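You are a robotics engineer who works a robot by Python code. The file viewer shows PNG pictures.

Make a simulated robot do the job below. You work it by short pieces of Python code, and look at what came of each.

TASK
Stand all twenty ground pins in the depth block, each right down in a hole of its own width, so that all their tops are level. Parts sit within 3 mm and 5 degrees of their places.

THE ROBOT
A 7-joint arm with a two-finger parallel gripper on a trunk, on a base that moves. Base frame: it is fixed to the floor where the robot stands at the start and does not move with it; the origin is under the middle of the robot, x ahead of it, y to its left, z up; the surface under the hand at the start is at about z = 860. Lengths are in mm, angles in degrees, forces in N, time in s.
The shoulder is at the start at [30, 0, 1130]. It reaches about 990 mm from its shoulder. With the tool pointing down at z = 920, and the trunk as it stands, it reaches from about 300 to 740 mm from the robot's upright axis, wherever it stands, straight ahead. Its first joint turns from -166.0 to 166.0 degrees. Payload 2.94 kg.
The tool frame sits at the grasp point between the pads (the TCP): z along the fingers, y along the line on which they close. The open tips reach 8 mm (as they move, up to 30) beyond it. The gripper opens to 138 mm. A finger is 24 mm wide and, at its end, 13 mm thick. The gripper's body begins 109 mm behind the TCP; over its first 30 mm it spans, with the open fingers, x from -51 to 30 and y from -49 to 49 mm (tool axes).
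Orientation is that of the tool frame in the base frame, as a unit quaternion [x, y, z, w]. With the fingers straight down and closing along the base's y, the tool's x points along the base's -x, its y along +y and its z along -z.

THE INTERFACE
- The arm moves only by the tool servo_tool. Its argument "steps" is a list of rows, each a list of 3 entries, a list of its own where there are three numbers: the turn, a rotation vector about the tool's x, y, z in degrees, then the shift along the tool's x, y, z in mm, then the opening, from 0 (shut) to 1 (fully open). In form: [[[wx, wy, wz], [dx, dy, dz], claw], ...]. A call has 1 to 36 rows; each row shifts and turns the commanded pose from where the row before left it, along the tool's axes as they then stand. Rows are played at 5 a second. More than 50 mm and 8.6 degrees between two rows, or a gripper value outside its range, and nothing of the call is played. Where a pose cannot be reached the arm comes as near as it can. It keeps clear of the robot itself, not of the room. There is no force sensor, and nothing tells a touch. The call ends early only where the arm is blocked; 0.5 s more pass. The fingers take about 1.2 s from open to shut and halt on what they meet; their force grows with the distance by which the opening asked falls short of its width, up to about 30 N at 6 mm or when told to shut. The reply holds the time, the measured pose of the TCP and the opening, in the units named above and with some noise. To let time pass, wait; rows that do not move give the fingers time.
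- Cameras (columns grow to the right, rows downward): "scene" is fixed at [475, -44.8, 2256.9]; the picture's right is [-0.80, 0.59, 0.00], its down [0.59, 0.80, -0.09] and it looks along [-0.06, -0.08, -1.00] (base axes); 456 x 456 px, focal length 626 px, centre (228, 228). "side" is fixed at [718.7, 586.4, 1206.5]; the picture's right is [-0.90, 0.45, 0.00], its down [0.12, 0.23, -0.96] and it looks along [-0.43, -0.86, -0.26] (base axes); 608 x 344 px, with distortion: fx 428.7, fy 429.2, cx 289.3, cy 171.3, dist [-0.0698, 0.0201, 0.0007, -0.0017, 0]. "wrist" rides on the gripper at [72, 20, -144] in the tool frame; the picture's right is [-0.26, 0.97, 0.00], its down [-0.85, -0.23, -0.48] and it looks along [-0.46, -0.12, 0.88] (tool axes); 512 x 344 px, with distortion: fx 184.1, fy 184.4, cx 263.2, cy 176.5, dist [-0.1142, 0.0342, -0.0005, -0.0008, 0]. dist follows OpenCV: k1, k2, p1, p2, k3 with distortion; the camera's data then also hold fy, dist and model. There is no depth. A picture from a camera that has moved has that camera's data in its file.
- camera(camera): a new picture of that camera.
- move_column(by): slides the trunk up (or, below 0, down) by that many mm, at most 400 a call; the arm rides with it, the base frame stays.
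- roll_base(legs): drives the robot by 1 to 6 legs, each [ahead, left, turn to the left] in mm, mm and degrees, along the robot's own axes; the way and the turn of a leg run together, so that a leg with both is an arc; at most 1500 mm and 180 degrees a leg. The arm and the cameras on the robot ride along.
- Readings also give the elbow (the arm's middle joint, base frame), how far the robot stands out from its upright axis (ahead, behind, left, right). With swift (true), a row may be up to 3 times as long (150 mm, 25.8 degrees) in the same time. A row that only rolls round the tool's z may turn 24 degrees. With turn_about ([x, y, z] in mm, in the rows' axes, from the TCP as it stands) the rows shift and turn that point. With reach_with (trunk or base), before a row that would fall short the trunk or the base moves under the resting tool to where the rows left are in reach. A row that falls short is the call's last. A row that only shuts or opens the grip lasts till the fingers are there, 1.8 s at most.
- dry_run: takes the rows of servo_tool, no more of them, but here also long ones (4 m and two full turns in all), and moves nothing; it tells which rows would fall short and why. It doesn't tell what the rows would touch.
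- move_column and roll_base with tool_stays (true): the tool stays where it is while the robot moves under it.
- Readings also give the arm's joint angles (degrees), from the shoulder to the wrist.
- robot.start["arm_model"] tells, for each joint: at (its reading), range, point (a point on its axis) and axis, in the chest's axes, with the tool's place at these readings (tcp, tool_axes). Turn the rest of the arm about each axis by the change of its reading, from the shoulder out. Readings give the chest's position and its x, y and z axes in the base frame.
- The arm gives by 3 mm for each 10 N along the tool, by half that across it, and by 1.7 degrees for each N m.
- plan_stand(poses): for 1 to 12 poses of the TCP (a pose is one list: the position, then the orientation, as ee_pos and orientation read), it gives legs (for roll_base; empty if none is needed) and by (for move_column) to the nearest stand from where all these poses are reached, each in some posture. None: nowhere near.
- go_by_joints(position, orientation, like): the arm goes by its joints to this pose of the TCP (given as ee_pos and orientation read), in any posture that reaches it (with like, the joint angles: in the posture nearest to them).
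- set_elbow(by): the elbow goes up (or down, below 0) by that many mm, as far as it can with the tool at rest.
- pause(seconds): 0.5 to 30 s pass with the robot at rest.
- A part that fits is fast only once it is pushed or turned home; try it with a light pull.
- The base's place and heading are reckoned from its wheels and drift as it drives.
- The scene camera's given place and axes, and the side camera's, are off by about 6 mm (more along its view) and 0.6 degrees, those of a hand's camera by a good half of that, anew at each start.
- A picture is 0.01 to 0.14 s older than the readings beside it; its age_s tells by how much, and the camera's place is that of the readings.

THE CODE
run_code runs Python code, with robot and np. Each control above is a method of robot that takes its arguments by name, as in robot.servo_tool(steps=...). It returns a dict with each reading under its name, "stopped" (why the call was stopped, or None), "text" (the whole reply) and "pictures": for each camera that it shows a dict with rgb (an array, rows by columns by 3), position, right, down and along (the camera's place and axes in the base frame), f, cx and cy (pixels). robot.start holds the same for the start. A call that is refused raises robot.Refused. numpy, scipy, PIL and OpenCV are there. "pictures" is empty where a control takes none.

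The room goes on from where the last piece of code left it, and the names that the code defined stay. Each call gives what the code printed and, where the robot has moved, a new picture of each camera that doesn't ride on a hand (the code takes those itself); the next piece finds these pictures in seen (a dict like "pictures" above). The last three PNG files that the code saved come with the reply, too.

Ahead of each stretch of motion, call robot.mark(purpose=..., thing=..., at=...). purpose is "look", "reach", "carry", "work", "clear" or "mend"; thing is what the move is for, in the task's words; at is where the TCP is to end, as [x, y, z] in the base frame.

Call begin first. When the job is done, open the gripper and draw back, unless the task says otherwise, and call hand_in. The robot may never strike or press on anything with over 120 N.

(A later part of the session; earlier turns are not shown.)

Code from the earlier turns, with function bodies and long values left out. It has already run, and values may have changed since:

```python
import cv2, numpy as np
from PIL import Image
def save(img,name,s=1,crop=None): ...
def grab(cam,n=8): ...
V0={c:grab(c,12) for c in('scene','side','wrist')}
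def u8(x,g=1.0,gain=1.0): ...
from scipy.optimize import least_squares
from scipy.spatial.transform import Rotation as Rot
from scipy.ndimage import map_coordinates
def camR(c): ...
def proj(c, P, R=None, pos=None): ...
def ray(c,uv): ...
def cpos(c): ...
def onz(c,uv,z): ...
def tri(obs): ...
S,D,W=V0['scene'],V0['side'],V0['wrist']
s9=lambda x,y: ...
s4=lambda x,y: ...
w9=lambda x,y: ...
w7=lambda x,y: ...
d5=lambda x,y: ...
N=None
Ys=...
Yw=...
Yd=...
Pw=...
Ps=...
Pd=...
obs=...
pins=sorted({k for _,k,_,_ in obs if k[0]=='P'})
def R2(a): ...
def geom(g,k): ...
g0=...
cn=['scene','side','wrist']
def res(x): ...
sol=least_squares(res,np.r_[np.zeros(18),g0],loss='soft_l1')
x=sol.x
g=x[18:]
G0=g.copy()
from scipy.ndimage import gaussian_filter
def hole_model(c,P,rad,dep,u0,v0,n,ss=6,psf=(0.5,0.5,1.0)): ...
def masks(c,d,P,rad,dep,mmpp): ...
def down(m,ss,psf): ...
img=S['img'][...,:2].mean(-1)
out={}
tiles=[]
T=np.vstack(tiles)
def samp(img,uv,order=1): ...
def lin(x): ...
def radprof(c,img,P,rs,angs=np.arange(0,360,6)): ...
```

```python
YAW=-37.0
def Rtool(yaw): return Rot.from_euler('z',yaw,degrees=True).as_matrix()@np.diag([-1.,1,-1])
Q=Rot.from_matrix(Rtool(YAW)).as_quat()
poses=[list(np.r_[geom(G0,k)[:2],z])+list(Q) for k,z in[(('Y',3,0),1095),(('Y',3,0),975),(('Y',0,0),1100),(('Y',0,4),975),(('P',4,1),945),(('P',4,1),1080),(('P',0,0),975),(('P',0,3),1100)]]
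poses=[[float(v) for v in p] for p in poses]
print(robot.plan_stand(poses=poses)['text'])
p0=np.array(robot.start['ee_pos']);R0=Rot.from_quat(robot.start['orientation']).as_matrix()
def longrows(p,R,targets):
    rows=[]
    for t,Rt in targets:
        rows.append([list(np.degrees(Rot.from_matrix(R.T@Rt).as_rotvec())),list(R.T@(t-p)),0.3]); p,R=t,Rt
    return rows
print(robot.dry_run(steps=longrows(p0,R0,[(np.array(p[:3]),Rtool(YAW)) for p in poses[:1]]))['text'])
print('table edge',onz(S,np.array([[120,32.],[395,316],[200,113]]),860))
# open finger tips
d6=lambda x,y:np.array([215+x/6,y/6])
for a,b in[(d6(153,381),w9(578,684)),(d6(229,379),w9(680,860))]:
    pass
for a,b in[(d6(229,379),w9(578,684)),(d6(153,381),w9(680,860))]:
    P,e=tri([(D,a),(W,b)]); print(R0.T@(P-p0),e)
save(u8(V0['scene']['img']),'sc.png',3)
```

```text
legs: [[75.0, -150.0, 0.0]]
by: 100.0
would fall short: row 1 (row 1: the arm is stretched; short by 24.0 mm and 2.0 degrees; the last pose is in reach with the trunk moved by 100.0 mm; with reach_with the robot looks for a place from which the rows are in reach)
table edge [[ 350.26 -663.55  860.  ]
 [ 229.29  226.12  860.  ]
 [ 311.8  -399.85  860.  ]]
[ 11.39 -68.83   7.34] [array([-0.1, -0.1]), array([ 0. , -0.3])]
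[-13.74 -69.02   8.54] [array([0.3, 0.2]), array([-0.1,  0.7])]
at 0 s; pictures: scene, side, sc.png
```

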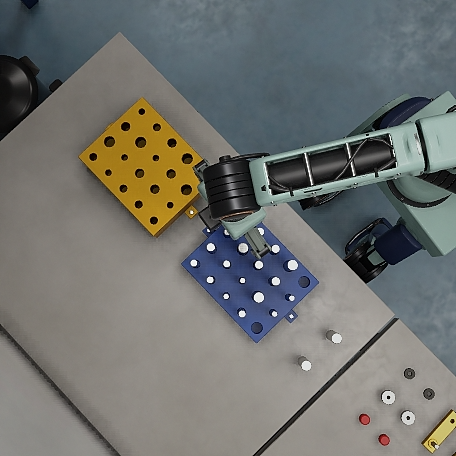

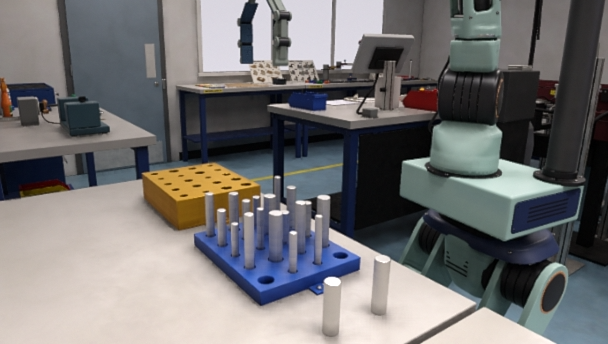

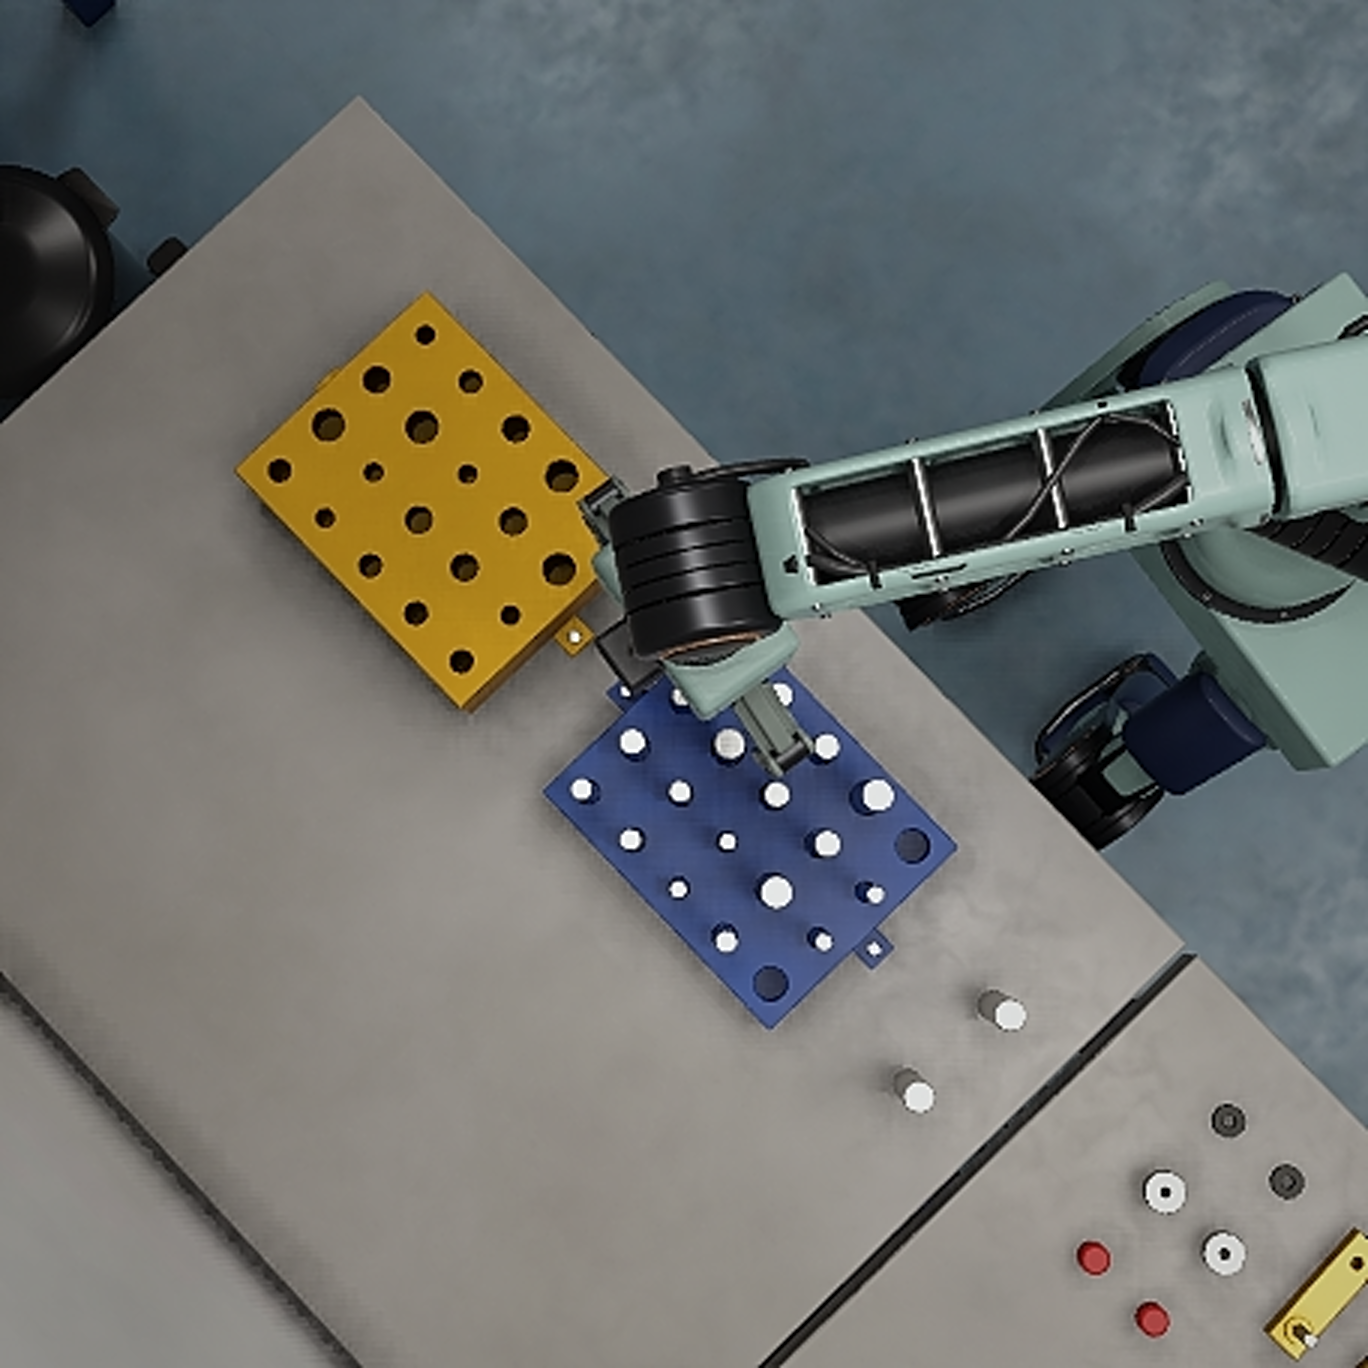

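```python
robot.mark(purpose='reach',thing='ground pins and depth block (stand where both are in reach)',at=[408.8,-142.3,1192.6])
r=robot.roll_base(legs=[[20,-170,0]],tool_stays=True)
print(r['text'])
last=r
V1={'wrist':grab('wrist',6)}
print(V1['wrist']['position'])
save(u8(V1['wrist']['img']),'w.png',2.5)
```

```text
time: 4.1
ee_pos: [408.0, -147.3, 1193.0]
orientation: [0.0, 1.0, 0.0, 0.001]
opening: 138.1
joint angles: [-43.1, -5.1, -35.8, 103.9, -3.0, 80.2, 7.8]
elbow: [58.8, -193.4, 1488.9]
trunk travel left (down, up): [-350.0, 104.0]
robot x, y, heading: [20.6, -175.0, 0.1]
stands out: [440.0, 283.0, 283.0, 283.0]
chest position: [19.6, -175.7, 1128.7]
chest axes: [[1.0, -0.0006, -0.0001], [0.0006, 1.0, 0.0001], [0.0001, -0.0001, 1.0]]
[ 336.7 -127.7 1338.3]
at 4 s; pictures: scene, side, w.png
```

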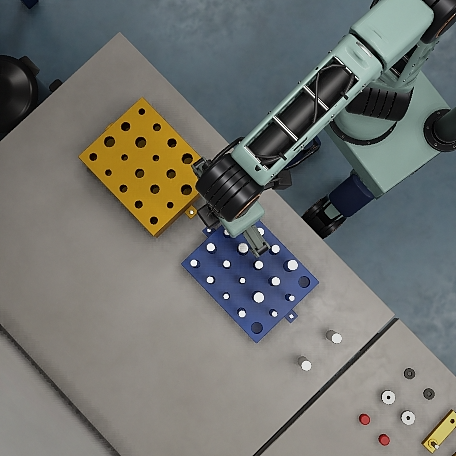

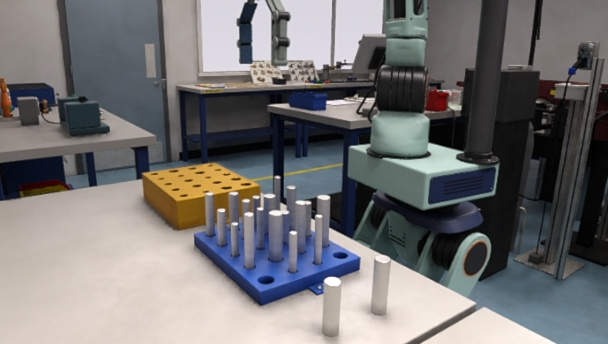

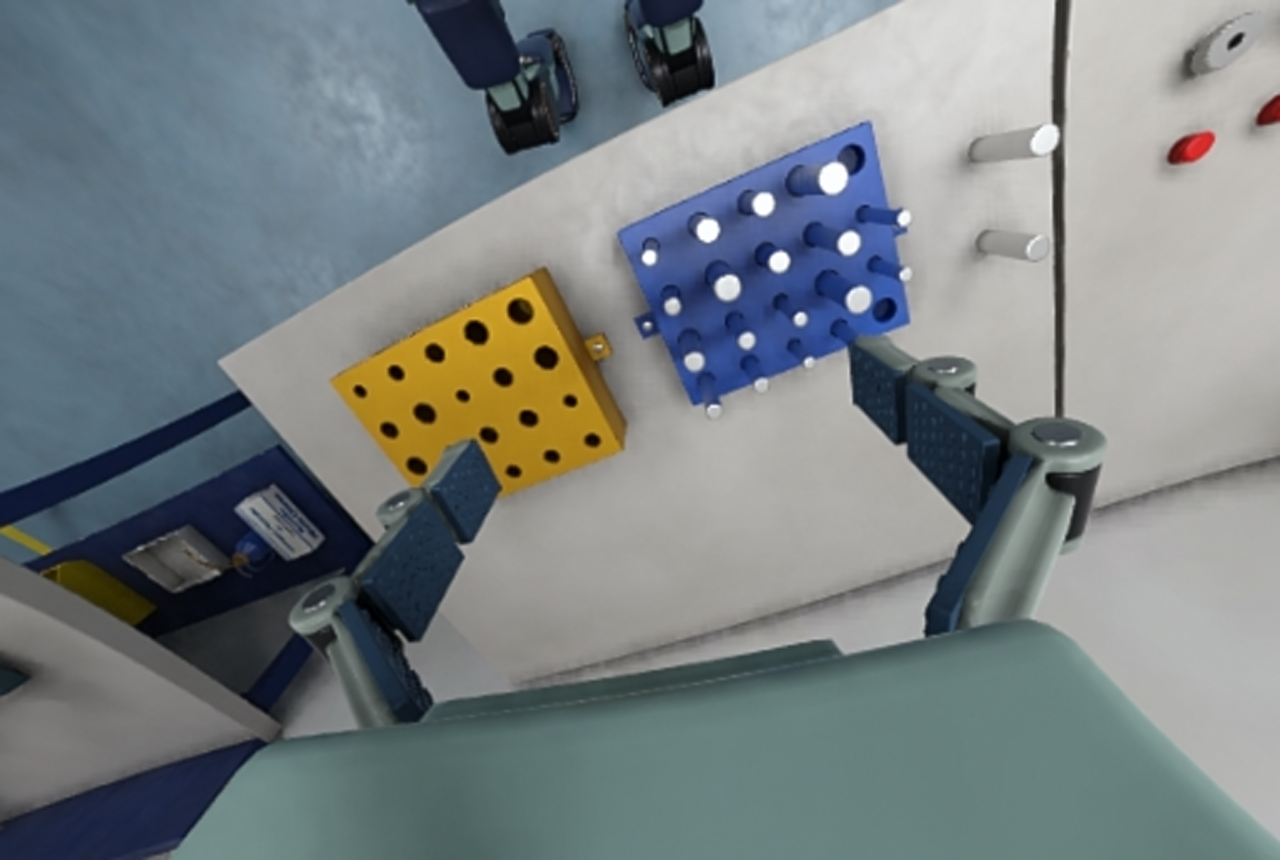

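```python
RT=Rtool(YAW)
cmd={'p':np.array(last['ee_pos'],float),'R':Rot.from_quat(last['orientation']).as_matrix(),'claw':1.0}
cmd['R']=Rtool(0)
LOG=[]
def curve(pts,rads):
    # polyline with rounded corners; rads[i]=(before,after) blend lengths for inner point i
    pts=[np.array(p,float) for p in pts]; out=[pts[0]]
    for i in range(1,len(pts)-1):
        a,b,c=pts[i-1],pts[i],pts[i+1]; r1,r2=rads[i-1]
        l1,l2=np.linalg.norm(b-a),np.linalg.norm(c-b)
        r1=min(r1,l1*(1 if i==1 else .5)); r2=min(r2,l2*(1 if i==len(pts)-2 else .5))
        s=b+(a-b)/l1*r1; e=b+(c-b)/l2*r2
        for t in np.linspace(0,1,30): out.append((1-t)**2*s+2*t*(1-t)*b+t*t*e)
    out.append(pts[-1]); out=np.array(out)
    s=np.r_[0,np.cumsum(np.linalg.norm(np.diff(out,axis=0),axis=1))]
    ss=np.linspace(0,s[-1],max(20,int(s[-1]*2)))
    return ss,np.stack([np.interp(ss,s,out[:,k]) for k in range(3)],1)
def timed(pts,rads=(),vmax=220,acc=420,dec=None,vcap=None,nmin=1):
    ss,P=curve(pts,rads); ds=ss[1]-ss[0]; dec=dec or acc
    v=np.full(len(ss),float(vmax))
    T=np.gradient(P,axis=0)/ds; kap=np.linalg.norm(np.gradient(T,axis=0),axis=1)/ds
    v=np.minimum(v,np.sqrt(600/np.maximum(gaussian_filter(kap,6),1e-6)))
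    if vcap: v=np.minimum(v,vcap(ss,ss[-1]-ss))
    v[0]=v[-1]=0
    for i in range(1,len(v)): v[i]=min(v[i],np.sqrt(v[i-1]**2+2*acc*ds))
    for i in range(len(v)-2,-1,-1): v[i]=min(v[i],np.sqrt(v[i+1]**2+2*dec*ds))
    t=np.r_[0,np.cumsum(ds/((v[1:]+v[:-1])/2))]
    n=max(nmin,int(np.ceil(t[-1]/.2))); tt=np.linspace(0,t[-1],n+1)[1:]
    s=np.interp(tt,t,ss)
    return np.stack([np.interp(s,ss,P[:,k]) for k in range(3)],1)
def play(P,claws,Rs=None,dry=False):
    global last
    p,R=cmd['p'].copy(),cmd['R'].copy(); rows=[]
    if np.isscalar(claws): claws=[claws]*len(P)
    for n,(q,c) in enumerate(zip(P,claws)):
        Rn=R if Rs is None else Rs[n]
        rows.append([[float(v) for v in np.degrees(Rot.from_matrix(R.T@Rn).as_rotvec())],[float(v) for v in R.T@(q-p)],float(c)]); p,R=np.array(q,float),Rn
    if dry: return robot.dry_run(steps=rows)
    r=robot.servo_tool(steps=rows); last=r
    cmd.update(p=p,R=R,claw=claws[-1])
    e=np.array(r['ee_pos'])-p; er=np.degrees(Rot.from_matrix(Rot.from_quat(r['orientation']).as_matrix()@R.T).as_rotvec())
    LOG.append((p.copy(),R.copy(),r))
    print('t %.1f rows %d cmd'%(r['time'],len(rows)),p,'err',e,'rot',er,'open',r['opening'],'stopped',r['stopped'])
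    return r
tgt=np.r_[geom(G0,('P',0,3))[:2],1025]
P=timed([cmd['p'],tgt+[0,0,70],tgt],[(120,55)],vmax=200)
u=np.linspace(0,1,len(P)+1)[1:]; sm=lambda u:np.clip(u,0,1)**2*(3-2*np.clip(u,0,1))
Rs=[Rtool(YAW*sm(v)) for v in u]
print(len(P),np.diff([0]+[YAW*sm(v) for v in u]))
claws=[1+(38/138-1)*min(1,v*1.3) for v in u]
print(play(P,claws,Rs,dry=True)['text'])
robot.mark(purpose='reach',thing='longest 22 mm ground pin',at=[float(tgt[0]),float(tgt[1]),975.])
r=play(P,claws,Rs); print(r['text'])
V2={c:grab(c,n) for c,n in(('wrist',5),('side',3),('scene',3))}
save(u8(V2['wrist']['img']),'w.png',3)
save(u8(V2['side']['img']),'si.png',6,(230,80,410,290))
save(u8(V2['scene']['img'],0.6),'sc.png',9,(72,90,212,244))
```

```text
9 [-1.27 -3.4  -4.92 -5.84 -6.14 -5.84 -4.92 -3.4  -1.27]
every row is in reach
t 6.4 rows 9 cmd [ 356.31   -0.86 1025.  ] err [ 0.69 -0.04  0.7 ] rot [ 0.18  0.18 -0.2 ] open 37.5 stopped None
time: 6.4
ee_pos: [357.0, -0.9, 1025.7]
orientation: [0.319, 0.948, 0.001, -0.002]
opening: 37.5
joint angles: [-48.7, 3.7, -19.8, 124.8, 1.8, 51.8, 64.8]
elbow: [94.1, -143.7, 1489.0]
joints allow a turn about the tool's z of: [110.0, -240.0]
trunk travel left (down, up): [-350.0, 104.0]
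robot x, y, heading: [20.6, -175.0, 0.1]
stands out: [389.0, 283.0, 283.0, 283.0]
chest position: [19.4, -175.8, 1128.7]
chest axes: [[1.0, -0.0006, 0.0001], [0.0006, 1.0, 0.0001], [-0.0001, -0.0001, 1.0]]
at 6 s; pictures: scene, side, w.png, si.png, sc.png
```

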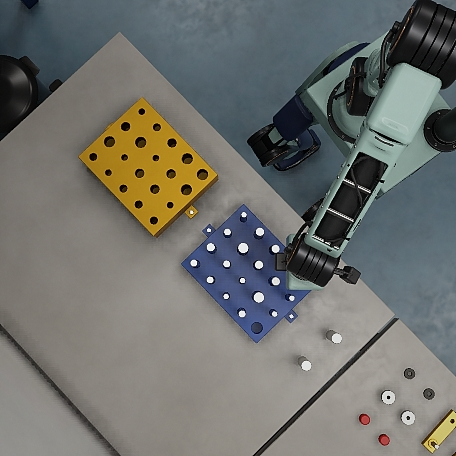

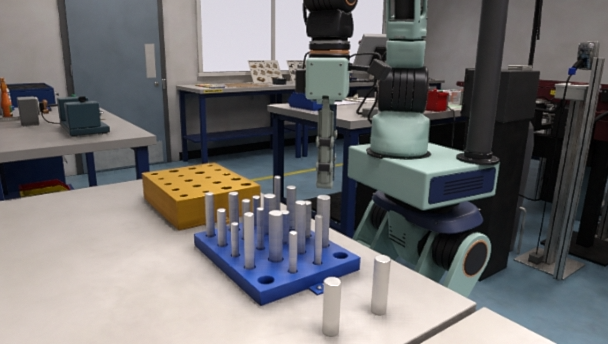

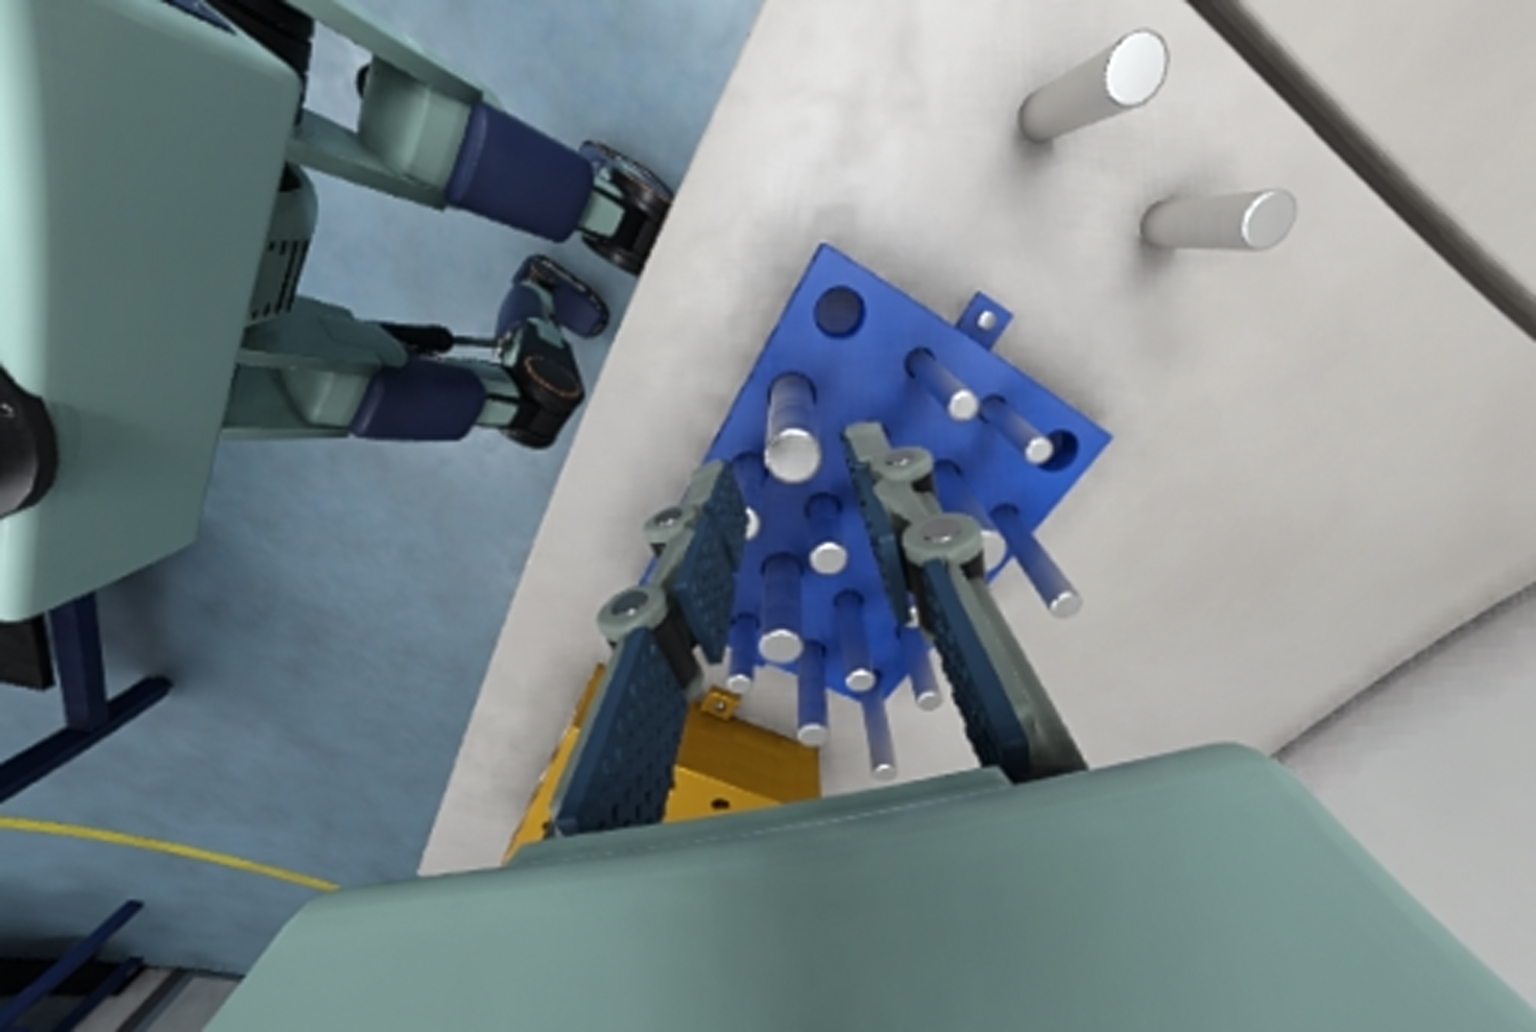

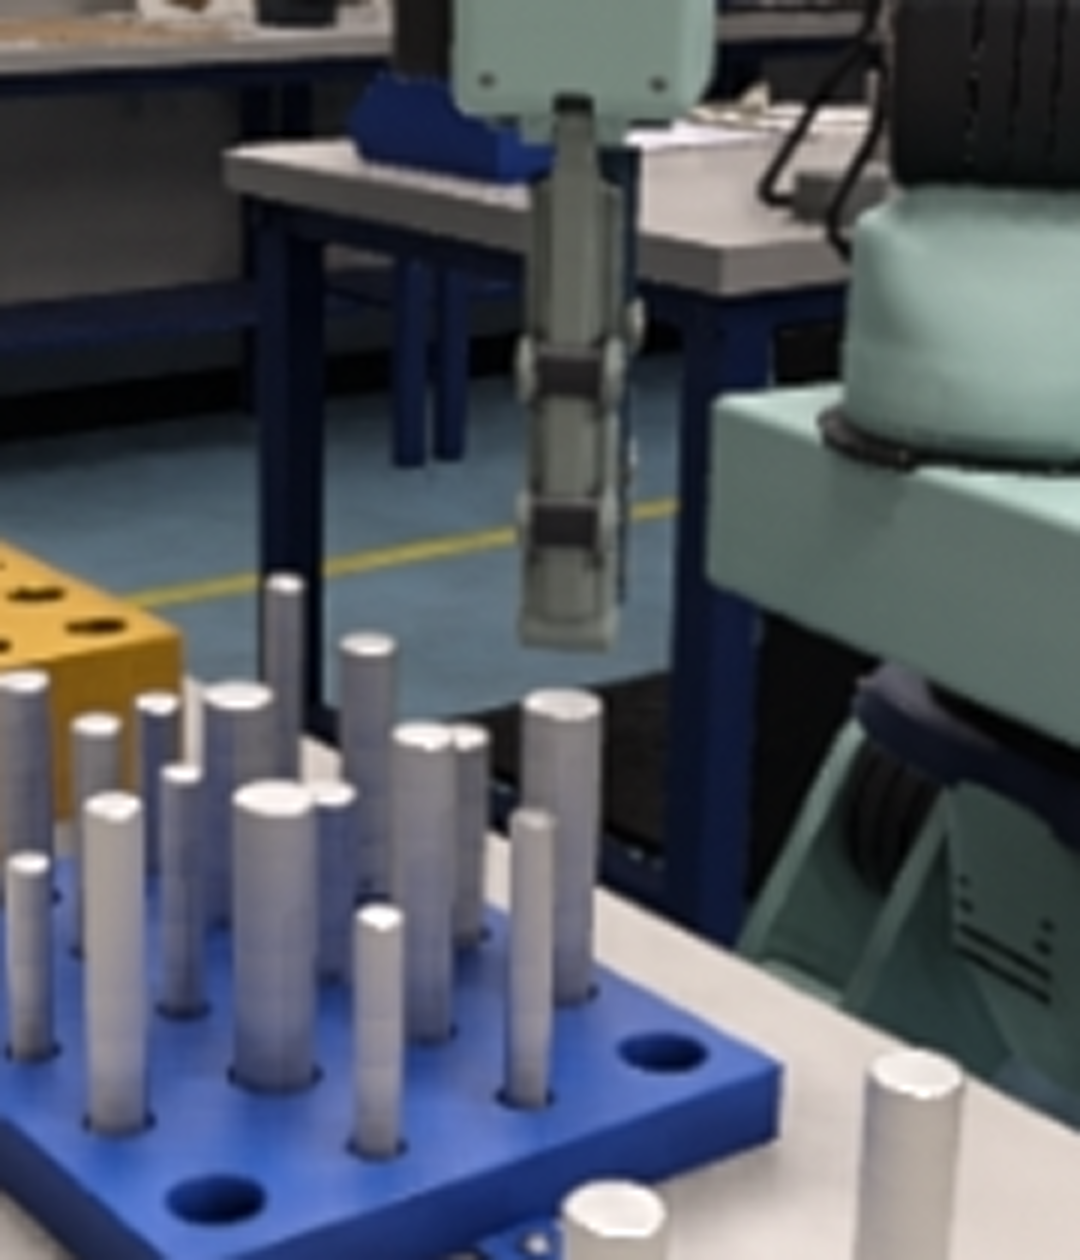

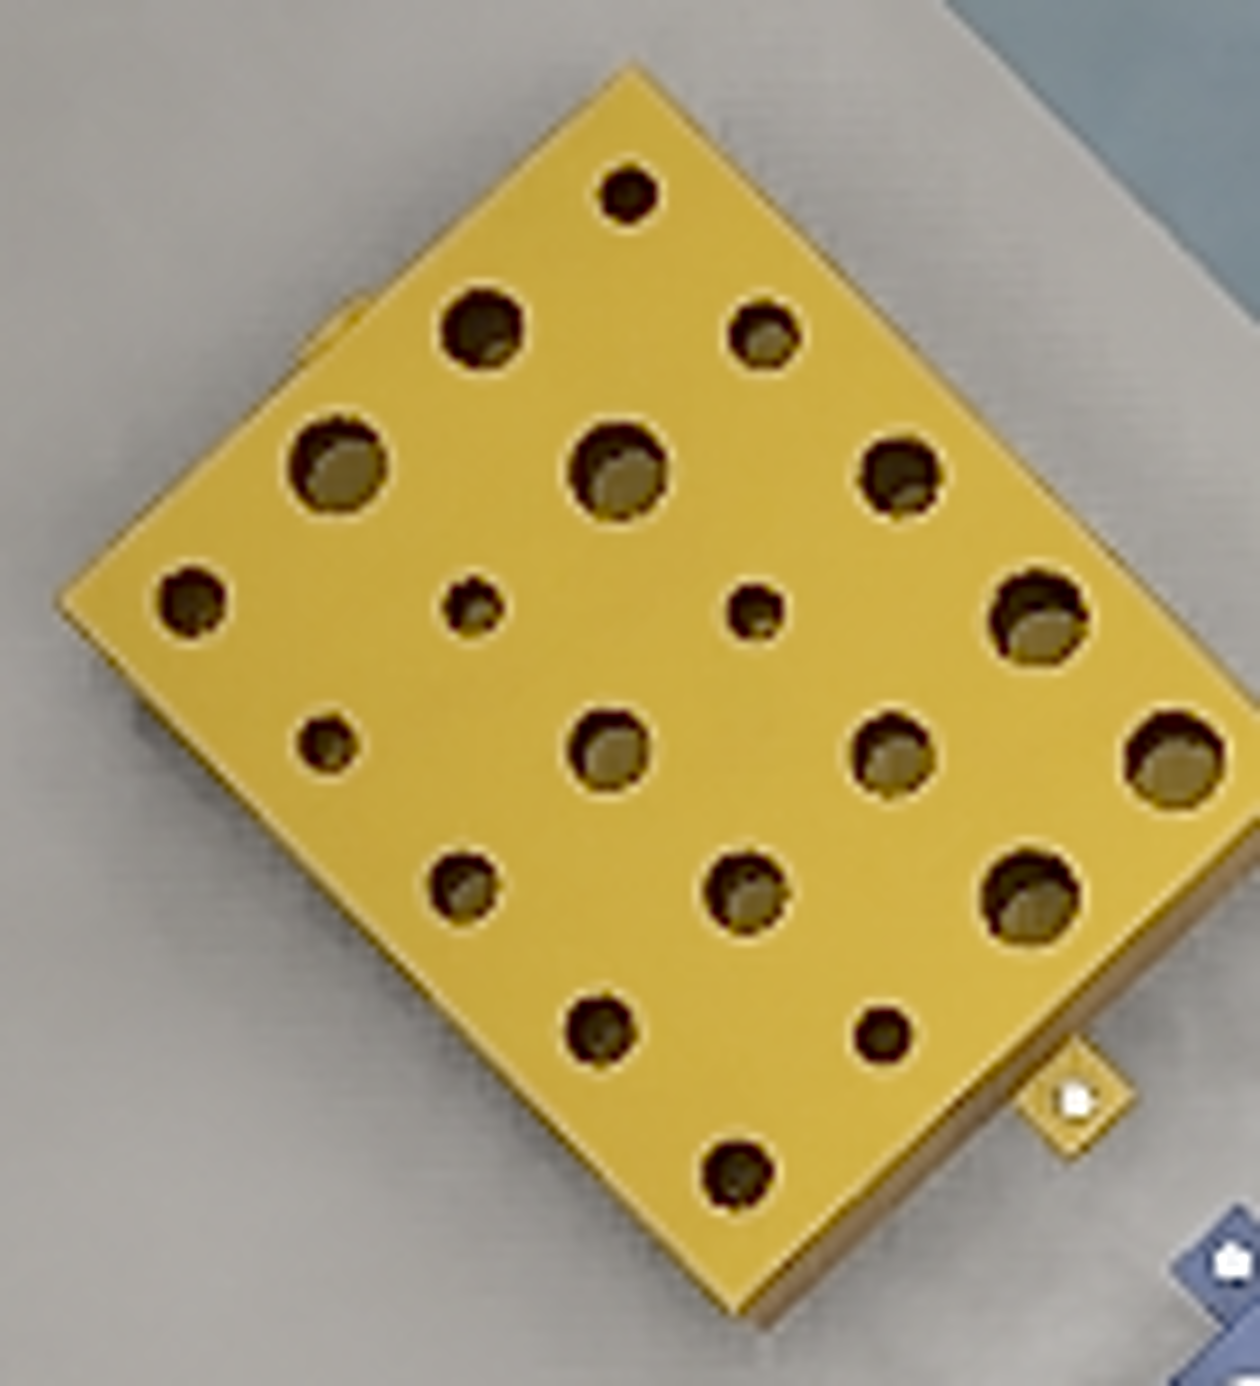

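```python
W2=V2['wrist']
# nominal hand-eye
def cam_in_tool(c,r):
    R=Rot.from_quat(r['orientation']).as_matrix(); return R.T@camR(c),R.T@(c['position']-np.array(r['ee_pos']))
print(cam_in_tool(V0['wrist'],robot.start)); print(cam_in_tool(W2,last))
save(u8(W2['img'],.8),'a.png',10,(215,70,335,190))
save(u8(W2['img'],.8),'b.png',8,(225,120,380,270))
save(u8(W2['img'],1.3),'c.png',8,(300,0,445,110))
```

```text
(array([[-0.26, -0.85, -0.46],
       [ 0.97, -0.23, -0.12],
       [ 0.  , -0.47,  0.88]]), array([  71.82,   20.2 , -144.19]))
(array([[-0.26, -0.85, -0.46],
       [ 0.97, -0.23, -0.12],
       [-0.  , -0.48,  0.88]]), array([  72.11,   18.16, -144.77]))
at 6 s; pictures: a.png, b.png, c.png
```

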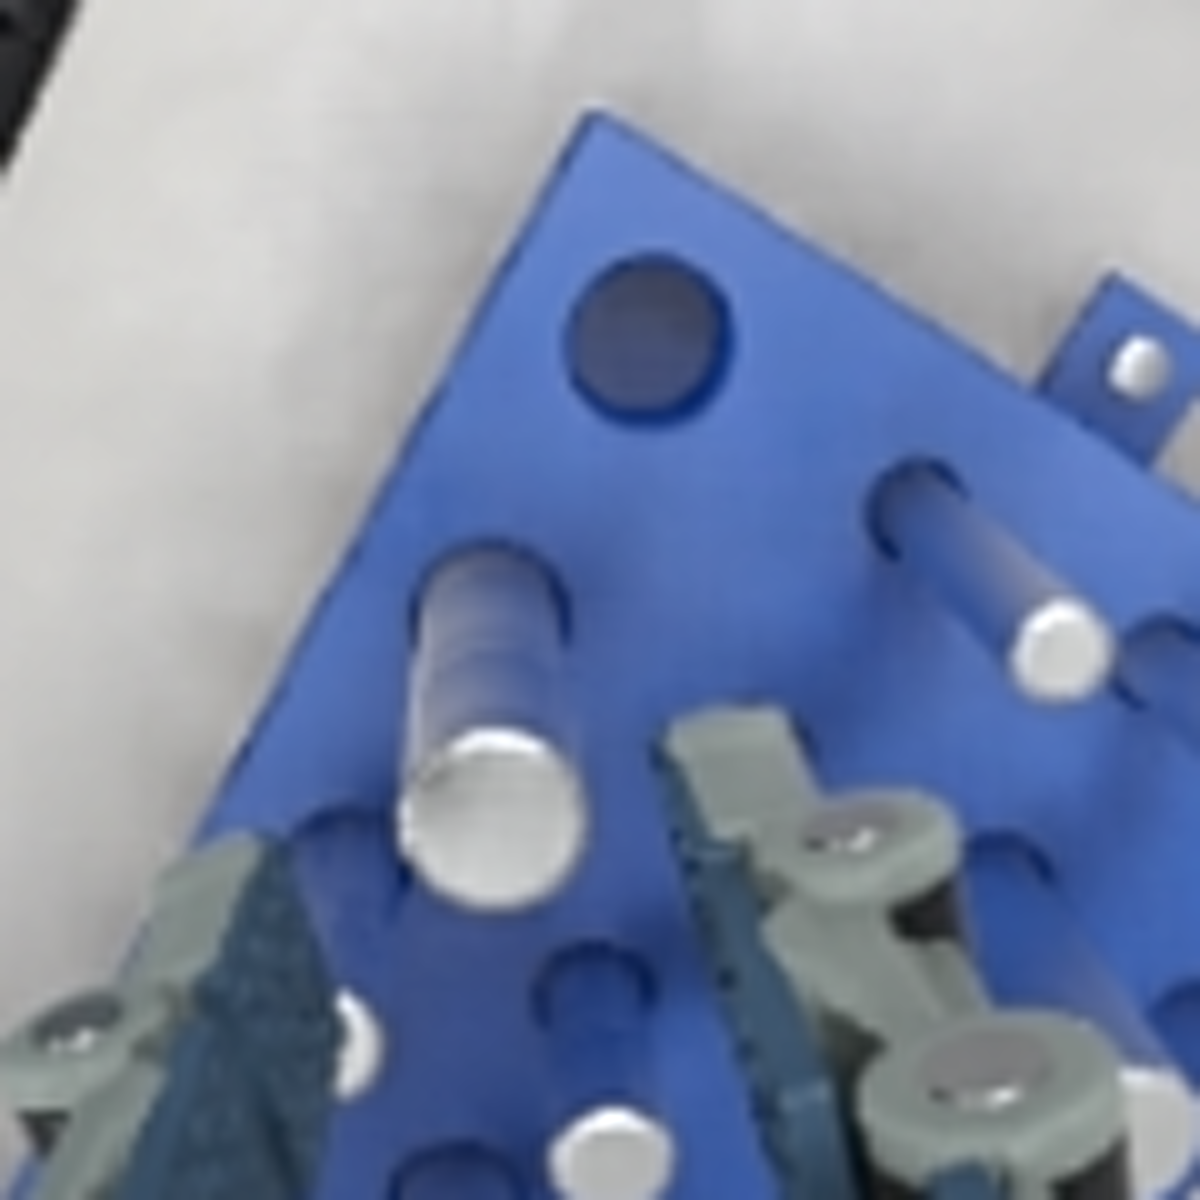

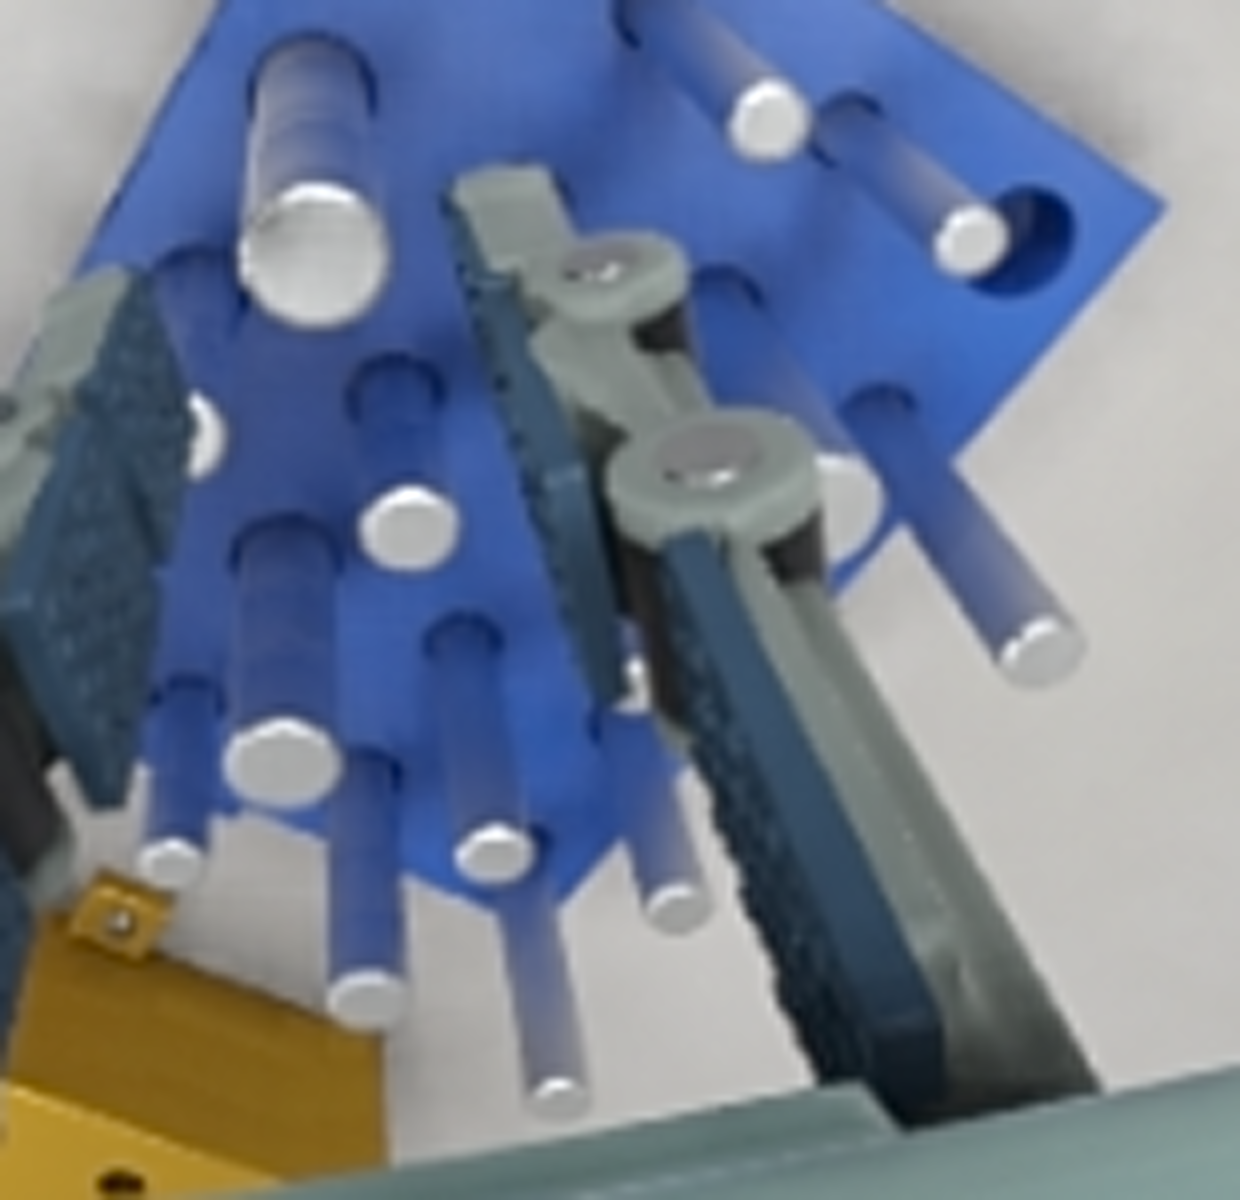

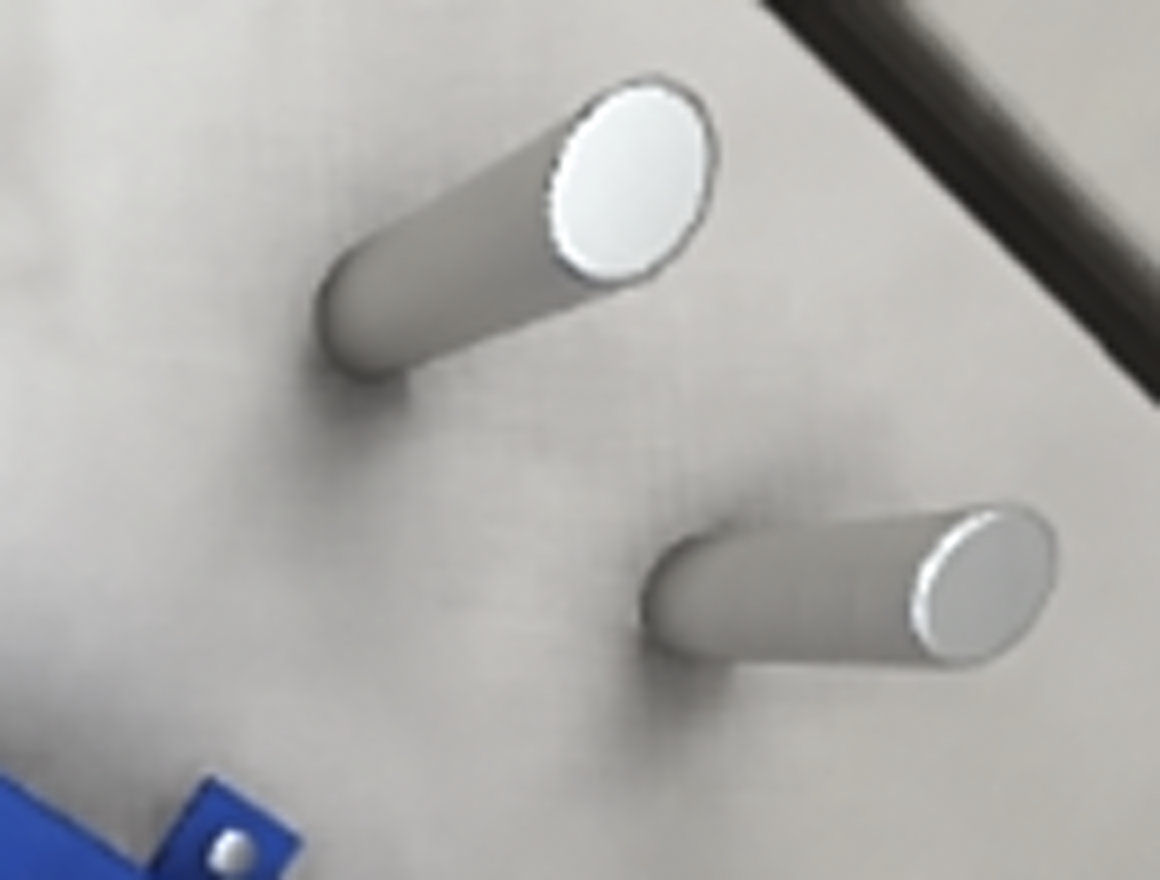

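```python
a10=lambda x,y:np.array([215+x/10,70+y/10]); b8=lambda x,y:np.array([225+x/8,120+y/8]); c8=lambda x,y:np.array([300+x/8,y/8]); d6b=lambda x,y:np.array([230+x/6,80+y/6])
o2=[(('BC',-1,1),a10(593,106),.5),(('B',0,4),a10(651,341),.2),(('P',0,3),a10(493,819),.25),(('P',1,4),a10(1061,649),.25),(('P',2,4),b8(971,240),.25),(('BC',1,1),b8(1169,205),.5),
(('P',3,3),b8(1042,651),.3),(('P',1,2),b8(409,527),.25),(('P',1,1),b8(281,762),.25),(('P',2,1),b8(493,852),.25),(('P',3,1),b8(677,907),.3),(('P',1,0),b8(172,862),.3),(('P',2,0),b8(367,999),.3),(('P',3,0),b8(556,1097),.3),(('P',4,0),c8(632,180),.25),(('P',4,1),c8(985,586),.25)]
# nominal mount from averaged readings
Rm=Rot.from_matrix([Rtool(0).T@camR(V0['wrist']),Rtool(0).T@camR(V1['wrist']),RT.T@camR(W2)]).mean().as_matrix()
print(Rm.T.round(4))
al=np.array([-72,-20,144.]);
rt=np.array([-20,72,0.]);rt/=np.linalg.norm(rt); print(rt, np.degrees(np.arcsin(0.4768)))
tl=np.radians(28.5); hz=np.array([-72,-20,0.])/np.hypot(72,20)
print(hz*np.sin(tl))
tm=np.array([72,20,-144.])
def rv(d): return Rot.from_rotvec(np.radians(d)).as_matrix()
def meanpose(c,r,pc,Rc):
    # mean of the readings (tcp reading, camera reading)
    R1=Rot.from_quat(r['orientation']).as_matrix(); R2_=camR(c)@Rm.T
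    R=Rot.from_matrix([R1,R2_]).mean().as_matrix()
    return R,(np.array(r['ee_pos'])+c['position']-R2_@tm)/2
T0=meanpose(V0['wrist'],robot.start,0,0); T2=meanpose(W2,last,0,0); print(T0[1],T2[1])
wt=lambda x,y:np.array([x/2.5,y/2.5])
def res2(x,ret=False):
    r=[];cams={}
    for n,c in enumerate(['scene','side']):
        d=x[6*n:6*n+6]; cams[c]=(rv(d[3:])@camR(V0[c]),V0[c]['position']+d[:3]); r+=list(d[:3]/4)+list(d[3:]/.4)
    h=x[12:18]; Rh=rv(h[3:])@Rm; th=tm+h[:3]; r+=list(h[:3]/2.2)+list(h[3:]/.25)
    d0=x[18:24]; d2=x[24:30]; r+=list(d0[:3]/.5)+list(d0[3:]/.12)+list(d2[:3]/[3,3,.6])+list(d2[3:]/[.12,.12,.3])
    Ra,pa=rv(d0[3:])@T0[0],T0[1]+d0[:3]; Rb,pb=rv(d2[3:])@T2[0],T2[1]+d2[:3]
    cams['wrist']=(Ra@Rh,pa+Ra@th); c2=(Rb@Rh,pb+Rb@th)
    tipz=x[30]; g=x[31:]
    for c,k,uv,s in obs: r+=list((proj(V0[c],geom(g,k),*cams[c])-uv)/s)
    for k,uv,s in o2: r+=list((proj(W2,geom(g,k),*c2)-uv)/s)
    e=[]
    for P,uv in[((12,-69,8),w9(578,684)),((-12,-69,8),w9(680,860)),((12,69,8),w7(706,680)),((-12,69,8),w7(722,852)),((12,-18.8,tipz),a10(283,838)),((12,18.8,tipz),a10(652,748))]:
        e+=list(proj(W2,np.array(P,float),Rh,th)-uv)
    for P,uv in[((12,-69,8),d6(229,379)),((-12,-69,8),d6(153,381))]: e+=list(proj(D,pa+Ra@P,*cams['side'])-uv)
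    e+=list(proj(D,pb+Rb@[0,29,tipz],*cams['side'])-d6b(566,649))
    r+=list(np.array(e)/.6)
    r.append((g[14]-860)/3)
    if ret: return cams,c2,Rh,th,(Rb,pb),np.array(e)
    return np.array(r)
sol=least_squares(res2,np.r_[x[:12],np.zeros(18),29,G0],loss='soft_l1'); x2=sol.x
print(x2[:30].reshape(5,6),x2[30],x2[31:46],np.sqrt(np.mean(sol.fun**2)))
cams,c2,Rh,th,Tb,e=res2(x2,True); print(e.reshape(-1,2))
G=x2[31:].copy()
print('pin in tool',Tb[0].T@(geom(G,('P',0,3))-Tb[1]))
for k,uv,s in o2: print(k,proj(W2,geom(G,k),*c2)-uv,geom(G,k))
```

```text
[[-0.26  0.97 -0.  ]
 [-0.85 -0.23 -0.48]
 [-0.46 -0.12  0.88]]
[-0.27  0.96  0.  ] 28.476612686028464
[-0.46 -0.13  0.  ]
[ 408.71 -142.2  1192.61] [ 356.64   -1.51 1026.12]
[[ 0.28 -1.38 -1.16  0.08 -0.65  0.46]
 [-3.28 -8.47 -3.81  0.41  0.41 -0.15]
 [-0.28 -0.98  1.64  0.13 -0.23  0.45]
 [ 0.06  0.1   0.23  0.    0.03 -0.04]
 [-0.87 -0.68 -0.29 -0.07 -0.05  0.09]] 28.8499839523649 [ 476.86 -356.76    7.74  923.31   47.9    94.95  119.23  433.99  -40.51    7.85  883.9    47.74   94.72  118.81  861.47] 0.5768343153076925
[[ 1.31 -0.44]
 [ 0.62  0.34]
 [-0.2   0.11]
 [-0.28  0.39]
 [-0.43 -0.13]
 [-0.53 -0.86]
 [ 0.19 -0.06]
 [ 1.13 -0.38]
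 [-1.06 -0.46]]
pin in tool [-1.35 -0.18 54.68]
('BC', -1, 1) [0.46 0.11] [323.93  64.26 883.9 ]
('B', 0, 4) [-0.01 -0.06] [350.02  44.29 883.9 ]
('P', 0, 3) [ 0.05 -0.19] [356.66  -3.04 971.14]
('P', 1, 4) [-0.1   0.07] [397.47  50.58 963.27]
('P', 2, 4) [-0.19  0.02] [444.82  56.91 947.26]
('BC', 1, 1) [ 0.2 -0.3] [511.61  90.12 883.9 ]
('P', 3, 3) [-0.06  0.1 ] [498.31  16.07 970.81]
('P', 1, 2) [ 0.02 -0.03] [409.88 -43.79 939.5 ]
('P', 1, 1) [ 0.05 -0.02] [416.67 -91.09 955.4 ]
('P', 2, 1) [0.1  0.21] [463.87 -84.7  955.24]
('P', 3, 1) [-0.04  0.05] [511.15 -78.71 946.92]
('P', 1, 0) [0.03 0.04] [ 423.23 -138.61  938.9 ]
('P', 2, 0) [ 0.01 -0.04] [ 470.24 -132.32  954.99]
('P', 3, 0) [0.07 0.1 ] [ 517.38 -125.98  962.4 ]
('P', 4, 0) [0.01 0.03] [370.41 173.54 941.23]
('P', 4, 1) [-0.05 -0.03] [454.46 182.39 933.31]
at 6 s; pictures: none, as the robot has not moved
```

```python
tgt=cmd['p']+RT@[-1.2,-0.2,53.7]
P=timed([cmd['p'],tgt],vmax=120,acc=350,dec=250)
r=play(P,cmd['claw'])
V3o=grab('wrist',3)
r=play([tgt],0.0)
V3={c:grab(c,n) for c,n in(('wrist',4),('side',2))}; V3['r']=r; V3['cmd']=cmd['p'].copy()
save(np.hstack([u8(V3o['img'][80:240,200:340],.8),u8(V3['wrist']['img'][80:240,200:340],.8)]),'a.png',6)
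save(u8(V3['side']['img']),'si.png',6,(230,80,410,290))
```

```text
t 7.8 rows 5 cmd [357.15  -1.74 971.3 ] err [ 1.35 -0.36  0.2 ] rot [ 0.15  0.07 -0.09] open 37.5 stopped None
t 8.5 rows 1 cmd [357.15  -1.74 971.3 ] err [ 1.55 -0.46  0.2 ] rot [ 0.15  0.07 -0.09] open 22.2 stopped None
at 9 s; pictures: scene, side, a.png, si.png
```

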